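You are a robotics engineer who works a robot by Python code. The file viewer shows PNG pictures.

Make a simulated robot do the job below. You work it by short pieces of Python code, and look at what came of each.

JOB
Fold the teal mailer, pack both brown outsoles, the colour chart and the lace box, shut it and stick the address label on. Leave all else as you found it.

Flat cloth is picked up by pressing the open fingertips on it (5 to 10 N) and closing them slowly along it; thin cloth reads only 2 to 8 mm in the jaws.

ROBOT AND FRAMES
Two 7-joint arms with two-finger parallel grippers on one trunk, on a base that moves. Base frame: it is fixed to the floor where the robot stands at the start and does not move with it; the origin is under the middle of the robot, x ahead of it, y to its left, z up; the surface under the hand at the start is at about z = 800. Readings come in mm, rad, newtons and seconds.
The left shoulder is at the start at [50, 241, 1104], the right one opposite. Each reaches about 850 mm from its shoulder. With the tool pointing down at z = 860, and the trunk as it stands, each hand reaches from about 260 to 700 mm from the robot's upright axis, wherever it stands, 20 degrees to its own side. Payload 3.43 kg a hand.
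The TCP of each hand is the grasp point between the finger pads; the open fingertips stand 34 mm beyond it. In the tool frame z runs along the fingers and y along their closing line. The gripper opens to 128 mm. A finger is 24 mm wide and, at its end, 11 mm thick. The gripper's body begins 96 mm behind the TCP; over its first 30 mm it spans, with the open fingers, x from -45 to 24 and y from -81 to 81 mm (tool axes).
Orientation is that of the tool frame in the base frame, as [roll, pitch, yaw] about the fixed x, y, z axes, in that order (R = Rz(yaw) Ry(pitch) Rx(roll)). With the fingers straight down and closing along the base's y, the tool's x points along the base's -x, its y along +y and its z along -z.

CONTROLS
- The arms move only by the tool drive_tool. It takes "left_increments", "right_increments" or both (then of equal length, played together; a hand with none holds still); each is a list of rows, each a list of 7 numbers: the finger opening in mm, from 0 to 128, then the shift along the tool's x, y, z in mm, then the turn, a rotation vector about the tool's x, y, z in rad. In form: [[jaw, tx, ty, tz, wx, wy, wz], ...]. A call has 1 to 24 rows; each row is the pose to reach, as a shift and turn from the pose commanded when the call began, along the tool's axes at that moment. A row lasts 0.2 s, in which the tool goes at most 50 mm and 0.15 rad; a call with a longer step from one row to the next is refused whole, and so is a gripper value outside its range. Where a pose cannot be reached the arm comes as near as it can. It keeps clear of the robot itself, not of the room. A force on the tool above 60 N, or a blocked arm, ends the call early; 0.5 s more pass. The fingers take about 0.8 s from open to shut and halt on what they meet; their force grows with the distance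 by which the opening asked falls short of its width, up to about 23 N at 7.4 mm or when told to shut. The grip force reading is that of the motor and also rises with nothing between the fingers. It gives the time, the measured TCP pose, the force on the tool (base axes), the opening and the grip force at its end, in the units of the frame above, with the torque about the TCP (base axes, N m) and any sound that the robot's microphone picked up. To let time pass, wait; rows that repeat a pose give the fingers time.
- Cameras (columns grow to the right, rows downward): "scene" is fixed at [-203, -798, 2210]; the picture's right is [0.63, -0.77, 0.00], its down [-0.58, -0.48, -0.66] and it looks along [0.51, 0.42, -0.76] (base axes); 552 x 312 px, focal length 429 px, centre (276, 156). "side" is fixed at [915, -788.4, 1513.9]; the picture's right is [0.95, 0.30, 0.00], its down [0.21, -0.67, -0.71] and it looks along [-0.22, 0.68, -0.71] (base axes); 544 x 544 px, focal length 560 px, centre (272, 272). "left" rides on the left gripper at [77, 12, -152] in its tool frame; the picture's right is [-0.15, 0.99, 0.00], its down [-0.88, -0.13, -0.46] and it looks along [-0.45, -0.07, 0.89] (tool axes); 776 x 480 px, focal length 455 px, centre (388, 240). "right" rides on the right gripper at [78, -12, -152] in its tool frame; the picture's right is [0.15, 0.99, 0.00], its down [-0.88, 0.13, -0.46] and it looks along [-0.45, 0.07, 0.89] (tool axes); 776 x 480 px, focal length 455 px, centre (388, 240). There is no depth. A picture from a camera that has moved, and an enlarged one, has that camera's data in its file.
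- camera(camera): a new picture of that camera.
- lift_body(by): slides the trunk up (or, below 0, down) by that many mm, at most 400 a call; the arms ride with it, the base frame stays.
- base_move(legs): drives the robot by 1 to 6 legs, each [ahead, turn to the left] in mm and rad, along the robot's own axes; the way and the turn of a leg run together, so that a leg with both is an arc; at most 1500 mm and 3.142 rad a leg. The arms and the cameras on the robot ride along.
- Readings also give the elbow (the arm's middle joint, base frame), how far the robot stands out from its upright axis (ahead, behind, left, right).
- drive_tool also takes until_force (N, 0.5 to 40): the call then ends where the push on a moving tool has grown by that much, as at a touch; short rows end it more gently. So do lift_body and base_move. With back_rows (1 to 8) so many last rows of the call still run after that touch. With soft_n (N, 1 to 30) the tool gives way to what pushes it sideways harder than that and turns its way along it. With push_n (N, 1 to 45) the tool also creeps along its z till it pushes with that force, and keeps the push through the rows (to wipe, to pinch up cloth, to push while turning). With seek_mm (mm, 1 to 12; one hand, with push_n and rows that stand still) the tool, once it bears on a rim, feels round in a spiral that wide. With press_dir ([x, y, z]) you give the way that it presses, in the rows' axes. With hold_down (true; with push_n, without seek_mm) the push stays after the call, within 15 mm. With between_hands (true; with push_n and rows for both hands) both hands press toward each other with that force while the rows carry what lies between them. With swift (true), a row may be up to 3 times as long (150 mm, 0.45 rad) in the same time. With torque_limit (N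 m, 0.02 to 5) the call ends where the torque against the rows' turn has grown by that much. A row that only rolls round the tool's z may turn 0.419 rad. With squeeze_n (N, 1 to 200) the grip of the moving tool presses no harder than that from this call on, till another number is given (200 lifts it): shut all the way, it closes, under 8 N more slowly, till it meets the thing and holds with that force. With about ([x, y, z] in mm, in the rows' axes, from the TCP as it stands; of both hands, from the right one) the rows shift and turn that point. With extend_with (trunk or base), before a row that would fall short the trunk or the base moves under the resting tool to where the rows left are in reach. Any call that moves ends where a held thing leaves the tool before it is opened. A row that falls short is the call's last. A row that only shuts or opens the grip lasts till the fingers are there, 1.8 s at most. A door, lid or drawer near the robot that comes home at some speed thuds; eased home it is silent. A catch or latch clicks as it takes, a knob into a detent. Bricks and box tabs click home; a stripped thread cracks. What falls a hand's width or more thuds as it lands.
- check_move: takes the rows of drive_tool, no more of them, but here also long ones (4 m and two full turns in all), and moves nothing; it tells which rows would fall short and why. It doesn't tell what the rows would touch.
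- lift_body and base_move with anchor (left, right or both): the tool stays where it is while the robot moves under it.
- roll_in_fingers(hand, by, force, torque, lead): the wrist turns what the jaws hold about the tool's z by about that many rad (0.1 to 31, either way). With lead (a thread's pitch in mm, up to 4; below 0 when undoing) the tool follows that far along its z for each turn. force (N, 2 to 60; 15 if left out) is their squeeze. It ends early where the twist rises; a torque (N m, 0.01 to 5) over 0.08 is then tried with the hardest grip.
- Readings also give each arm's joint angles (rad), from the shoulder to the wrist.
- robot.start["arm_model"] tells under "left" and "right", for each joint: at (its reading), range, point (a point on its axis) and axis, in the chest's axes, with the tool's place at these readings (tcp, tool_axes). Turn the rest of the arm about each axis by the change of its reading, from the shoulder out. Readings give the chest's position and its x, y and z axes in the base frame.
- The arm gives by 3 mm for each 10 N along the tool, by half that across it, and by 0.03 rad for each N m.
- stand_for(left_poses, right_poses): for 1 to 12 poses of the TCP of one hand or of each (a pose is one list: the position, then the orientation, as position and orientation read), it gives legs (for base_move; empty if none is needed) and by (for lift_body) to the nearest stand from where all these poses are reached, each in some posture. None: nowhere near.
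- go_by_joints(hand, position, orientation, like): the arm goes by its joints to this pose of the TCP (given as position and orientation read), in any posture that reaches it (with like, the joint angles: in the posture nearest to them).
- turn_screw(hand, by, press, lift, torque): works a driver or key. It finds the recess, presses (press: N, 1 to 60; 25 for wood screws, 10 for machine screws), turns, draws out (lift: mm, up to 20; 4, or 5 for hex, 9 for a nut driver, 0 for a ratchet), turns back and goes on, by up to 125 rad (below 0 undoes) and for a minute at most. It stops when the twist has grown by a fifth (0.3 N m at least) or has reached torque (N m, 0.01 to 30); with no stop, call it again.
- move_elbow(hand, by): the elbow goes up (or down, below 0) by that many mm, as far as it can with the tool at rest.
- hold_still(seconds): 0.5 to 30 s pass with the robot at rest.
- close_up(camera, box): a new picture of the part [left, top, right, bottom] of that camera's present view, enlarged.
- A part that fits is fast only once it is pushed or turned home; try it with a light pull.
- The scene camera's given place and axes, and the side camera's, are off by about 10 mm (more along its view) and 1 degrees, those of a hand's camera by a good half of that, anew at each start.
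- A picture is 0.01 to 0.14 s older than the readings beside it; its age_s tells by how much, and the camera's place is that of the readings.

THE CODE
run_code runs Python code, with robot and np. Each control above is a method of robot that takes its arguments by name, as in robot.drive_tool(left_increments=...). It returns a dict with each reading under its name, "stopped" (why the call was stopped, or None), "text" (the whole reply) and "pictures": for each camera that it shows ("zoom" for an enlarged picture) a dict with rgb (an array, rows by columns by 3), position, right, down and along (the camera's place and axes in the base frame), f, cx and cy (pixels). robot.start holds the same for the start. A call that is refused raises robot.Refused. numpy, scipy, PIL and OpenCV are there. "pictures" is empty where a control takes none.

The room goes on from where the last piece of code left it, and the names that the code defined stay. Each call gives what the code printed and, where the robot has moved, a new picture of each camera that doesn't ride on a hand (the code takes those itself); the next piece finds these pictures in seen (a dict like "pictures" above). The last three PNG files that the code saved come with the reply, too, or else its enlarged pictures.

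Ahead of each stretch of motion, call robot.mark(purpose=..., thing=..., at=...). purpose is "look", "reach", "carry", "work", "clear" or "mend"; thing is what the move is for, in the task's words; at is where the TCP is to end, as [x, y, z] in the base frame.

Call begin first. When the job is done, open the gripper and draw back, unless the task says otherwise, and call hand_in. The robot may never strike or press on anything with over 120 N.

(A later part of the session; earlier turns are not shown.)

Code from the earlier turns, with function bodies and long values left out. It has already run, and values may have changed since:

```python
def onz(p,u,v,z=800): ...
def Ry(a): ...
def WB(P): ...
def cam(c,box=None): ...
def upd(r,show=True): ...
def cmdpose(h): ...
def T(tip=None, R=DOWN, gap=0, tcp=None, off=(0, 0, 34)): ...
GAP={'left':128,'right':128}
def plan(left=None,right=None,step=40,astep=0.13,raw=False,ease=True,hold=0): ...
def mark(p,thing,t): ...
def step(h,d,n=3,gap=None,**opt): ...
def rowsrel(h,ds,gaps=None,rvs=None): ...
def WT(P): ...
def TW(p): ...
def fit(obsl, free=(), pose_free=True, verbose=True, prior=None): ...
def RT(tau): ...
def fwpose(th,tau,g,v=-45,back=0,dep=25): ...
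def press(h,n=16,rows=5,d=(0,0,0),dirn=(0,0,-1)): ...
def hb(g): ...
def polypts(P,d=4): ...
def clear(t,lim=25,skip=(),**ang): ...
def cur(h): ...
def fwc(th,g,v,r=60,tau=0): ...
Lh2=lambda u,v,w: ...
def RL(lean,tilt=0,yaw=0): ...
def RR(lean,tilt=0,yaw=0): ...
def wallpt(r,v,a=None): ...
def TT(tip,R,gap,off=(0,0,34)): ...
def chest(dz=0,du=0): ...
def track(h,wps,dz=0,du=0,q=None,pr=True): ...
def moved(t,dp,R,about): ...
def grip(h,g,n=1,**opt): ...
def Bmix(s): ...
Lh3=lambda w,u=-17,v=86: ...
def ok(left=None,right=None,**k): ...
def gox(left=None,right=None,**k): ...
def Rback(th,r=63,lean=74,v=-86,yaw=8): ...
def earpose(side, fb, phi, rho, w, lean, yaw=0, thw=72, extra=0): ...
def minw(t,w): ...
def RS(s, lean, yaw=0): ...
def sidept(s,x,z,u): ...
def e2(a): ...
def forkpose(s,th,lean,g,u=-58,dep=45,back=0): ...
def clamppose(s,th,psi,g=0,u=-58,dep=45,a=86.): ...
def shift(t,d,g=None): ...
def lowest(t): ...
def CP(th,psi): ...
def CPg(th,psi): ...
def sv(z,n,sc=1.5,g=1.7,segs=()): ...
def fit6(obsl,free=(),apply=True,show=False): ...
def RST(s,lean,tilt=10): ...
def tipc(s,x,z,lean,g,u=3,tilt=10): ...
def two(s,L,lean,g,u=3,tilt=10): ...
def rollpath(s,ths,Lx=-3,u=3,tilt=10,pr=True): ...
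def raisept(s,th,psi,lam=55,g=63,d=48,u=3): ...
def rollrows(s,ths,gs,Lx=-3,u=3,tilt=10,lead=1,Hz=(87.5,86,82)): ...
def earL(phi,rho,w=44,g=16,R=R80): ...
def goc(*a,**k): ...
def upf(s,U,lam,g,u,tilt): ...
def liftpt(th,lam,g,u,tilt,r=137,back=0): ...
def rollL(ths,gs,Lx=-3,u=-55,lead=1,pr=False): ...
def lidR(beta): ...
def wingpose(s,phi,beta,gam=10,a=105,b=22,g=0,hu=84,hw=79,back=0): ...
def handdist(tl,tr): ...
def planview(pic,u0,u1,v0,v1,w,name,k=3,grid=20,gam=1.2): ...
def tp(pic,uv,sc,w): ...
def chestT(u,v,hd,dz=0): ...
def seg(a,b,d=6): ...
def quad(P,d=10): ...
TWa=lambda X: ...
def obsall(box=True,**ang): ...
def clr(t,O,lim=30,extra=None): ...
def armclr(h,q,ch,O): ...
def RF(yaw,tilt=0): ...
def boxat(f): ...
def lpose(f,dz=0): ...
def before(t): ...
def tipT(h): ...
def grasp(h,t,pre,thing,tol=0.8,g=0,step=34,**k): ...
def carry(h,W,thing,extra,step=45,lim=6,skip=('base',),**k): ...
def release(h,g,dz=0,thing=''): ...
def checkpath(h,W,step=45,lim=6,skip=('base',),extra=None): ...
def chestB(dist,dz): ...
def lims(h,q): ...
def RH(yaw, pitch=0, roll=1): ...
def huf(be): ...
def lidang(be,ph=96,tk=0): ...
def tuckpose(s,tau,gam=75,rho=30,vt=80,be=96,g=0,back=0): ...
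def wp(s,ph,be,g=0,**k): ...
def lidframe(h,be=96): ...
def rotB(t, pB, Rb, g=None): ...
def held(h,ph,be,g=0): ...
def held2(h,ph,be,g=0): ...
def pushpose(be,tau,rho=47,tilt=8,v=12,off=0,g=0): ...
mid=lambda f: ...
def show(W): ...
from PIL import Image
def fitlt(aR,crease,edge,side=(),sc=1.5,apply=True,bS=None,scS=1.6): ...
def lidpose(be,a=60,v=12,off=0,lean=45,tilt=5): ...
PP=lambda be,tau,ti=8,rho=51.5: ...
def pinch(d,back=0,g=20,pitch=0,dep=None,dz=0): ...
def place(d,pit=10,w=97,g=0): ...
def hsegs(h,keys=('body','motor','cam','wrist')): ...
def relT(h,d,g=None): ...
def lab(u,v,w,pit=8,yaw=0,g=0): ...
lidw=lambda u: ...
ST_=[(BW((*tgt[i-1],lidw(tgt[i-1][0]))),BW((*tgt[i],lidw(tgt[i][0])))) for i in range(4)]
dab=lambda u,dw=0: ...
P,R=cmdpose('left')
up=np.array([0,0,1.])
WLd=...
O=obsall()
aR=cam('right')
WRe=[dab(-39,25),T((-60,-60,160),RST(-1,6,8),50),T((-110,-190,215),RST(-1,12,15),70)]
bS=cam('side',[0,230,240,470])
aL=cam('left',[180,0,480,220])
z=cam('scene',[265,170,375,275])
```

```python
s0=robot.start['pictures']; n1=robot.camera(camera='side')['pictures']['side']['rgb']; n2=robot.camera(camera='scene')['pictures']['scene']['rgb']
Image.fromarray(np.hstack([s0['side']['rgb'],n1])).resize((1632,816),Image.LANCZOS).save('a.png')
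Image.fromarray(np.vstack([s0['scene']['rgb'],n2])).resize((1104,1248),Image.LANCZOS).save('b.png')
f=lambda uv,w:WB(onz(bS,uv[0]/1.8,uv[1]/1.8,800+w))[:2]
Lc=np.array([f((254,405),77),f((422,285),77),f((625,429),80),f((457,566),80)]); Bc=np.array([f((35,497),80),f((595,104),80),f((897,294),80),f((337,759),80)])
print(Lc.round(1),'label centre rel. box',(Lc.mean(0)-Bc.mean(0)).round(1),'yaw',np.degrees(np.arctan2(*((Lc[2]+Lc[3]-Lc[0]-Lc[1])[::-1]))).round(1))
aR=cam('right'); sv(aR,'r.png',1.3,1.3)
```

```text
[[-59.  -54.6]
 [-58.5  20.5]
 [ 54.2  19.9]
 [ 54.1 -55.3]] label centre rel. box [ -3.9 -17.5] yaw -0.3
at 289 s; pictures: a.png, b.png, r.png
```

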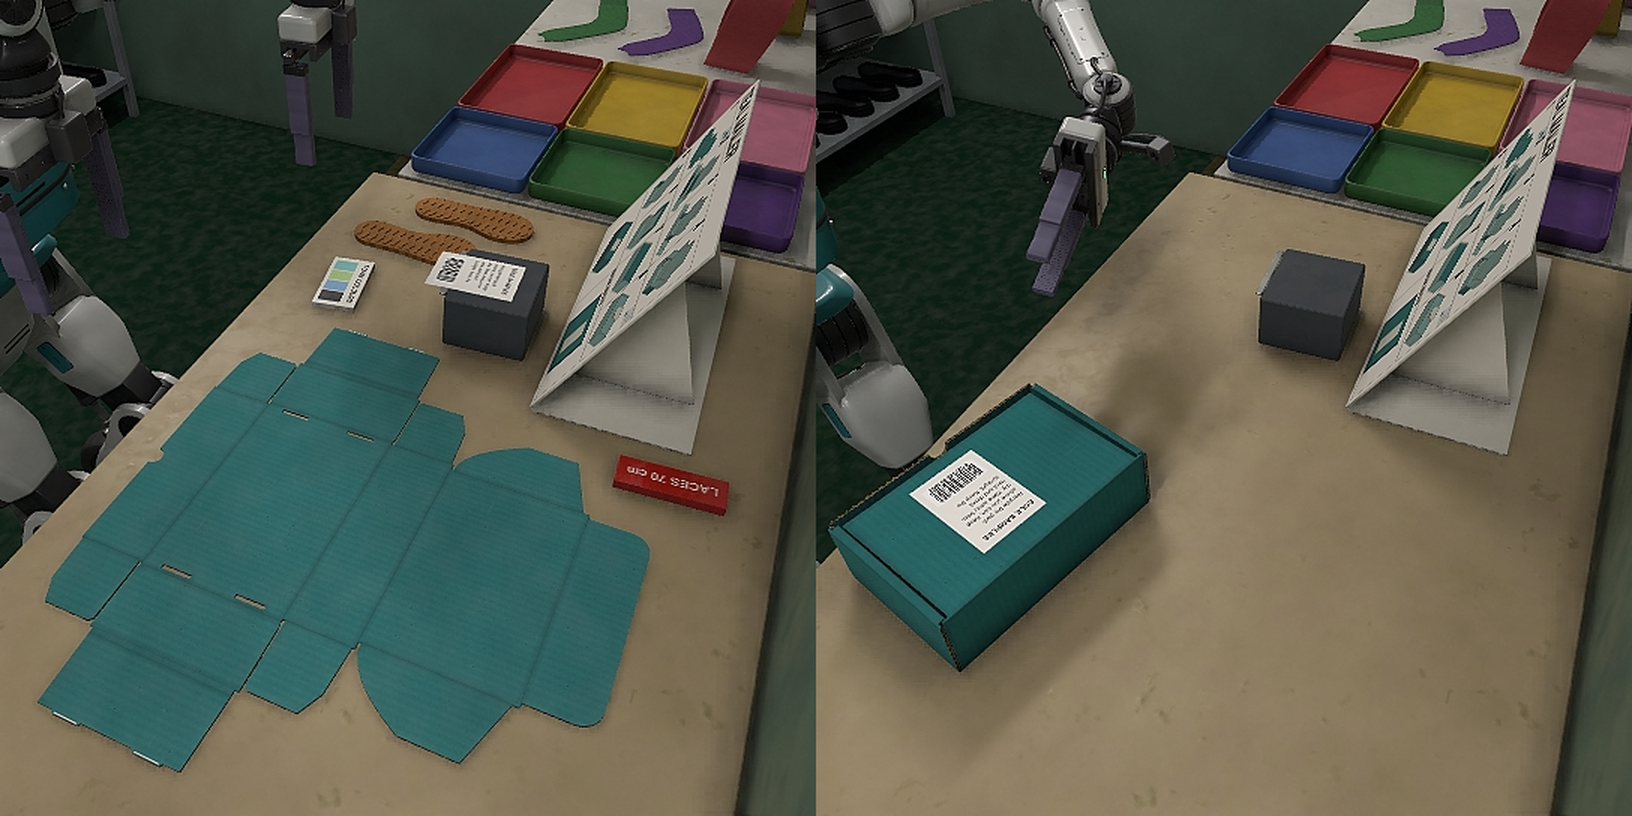

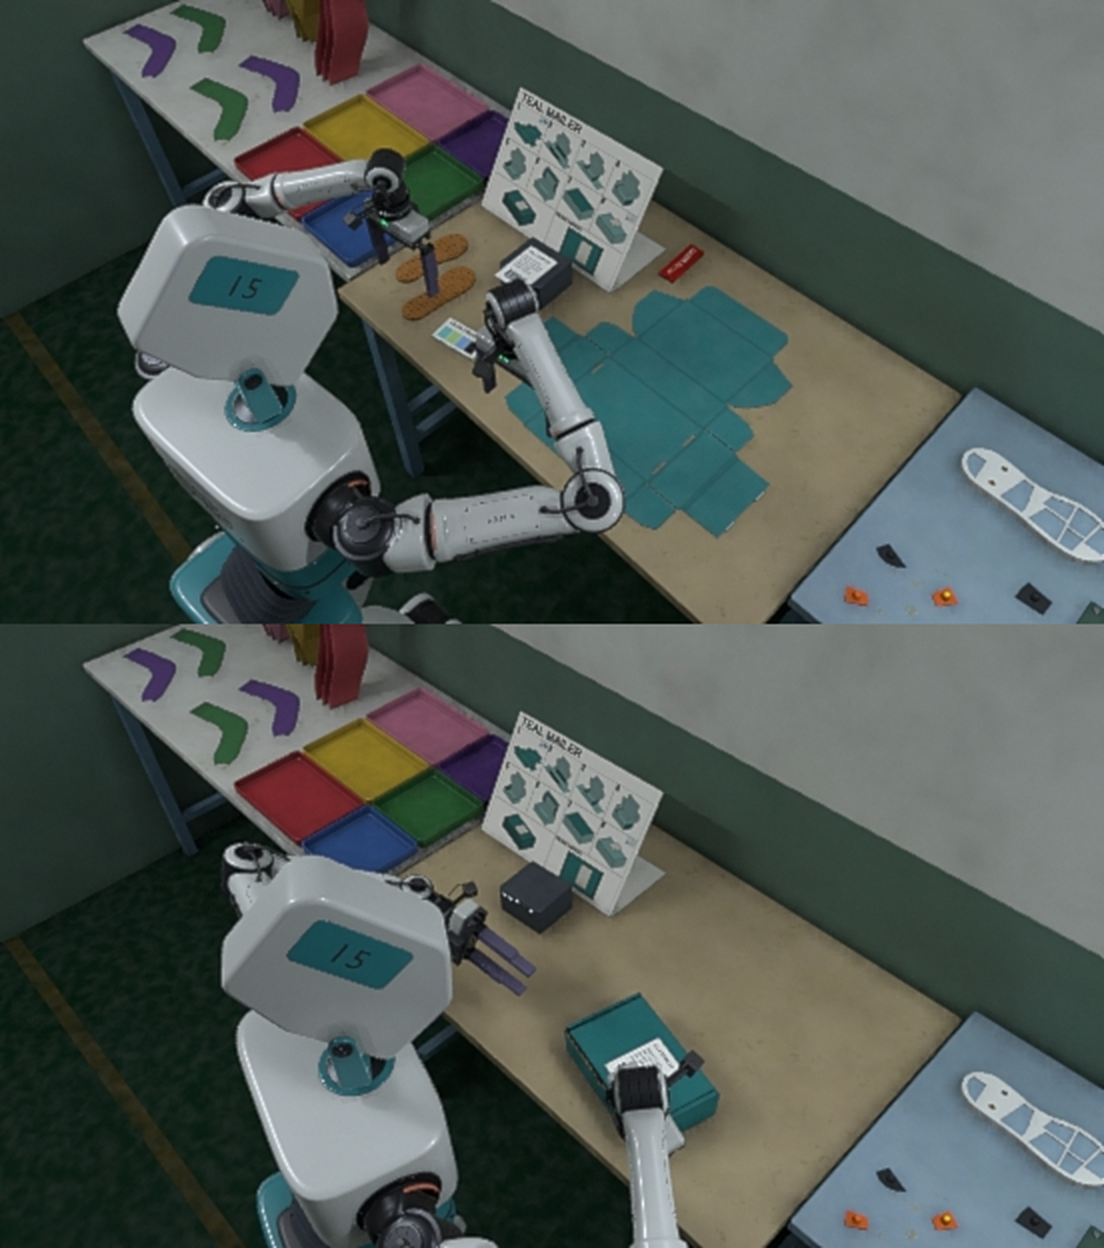

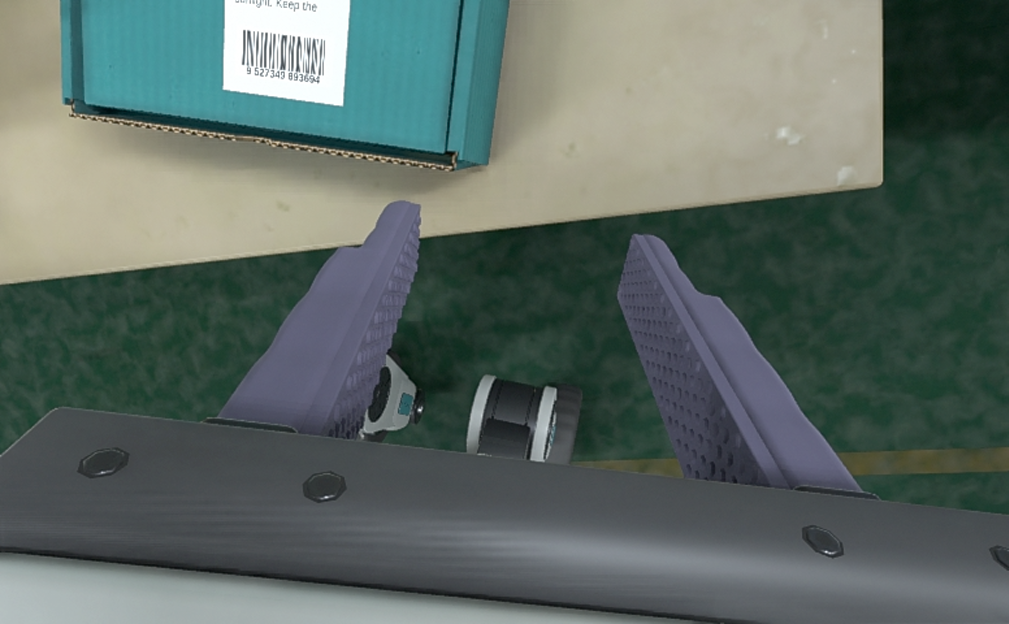

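Request:
hand_in()

```text
Handed in.
```

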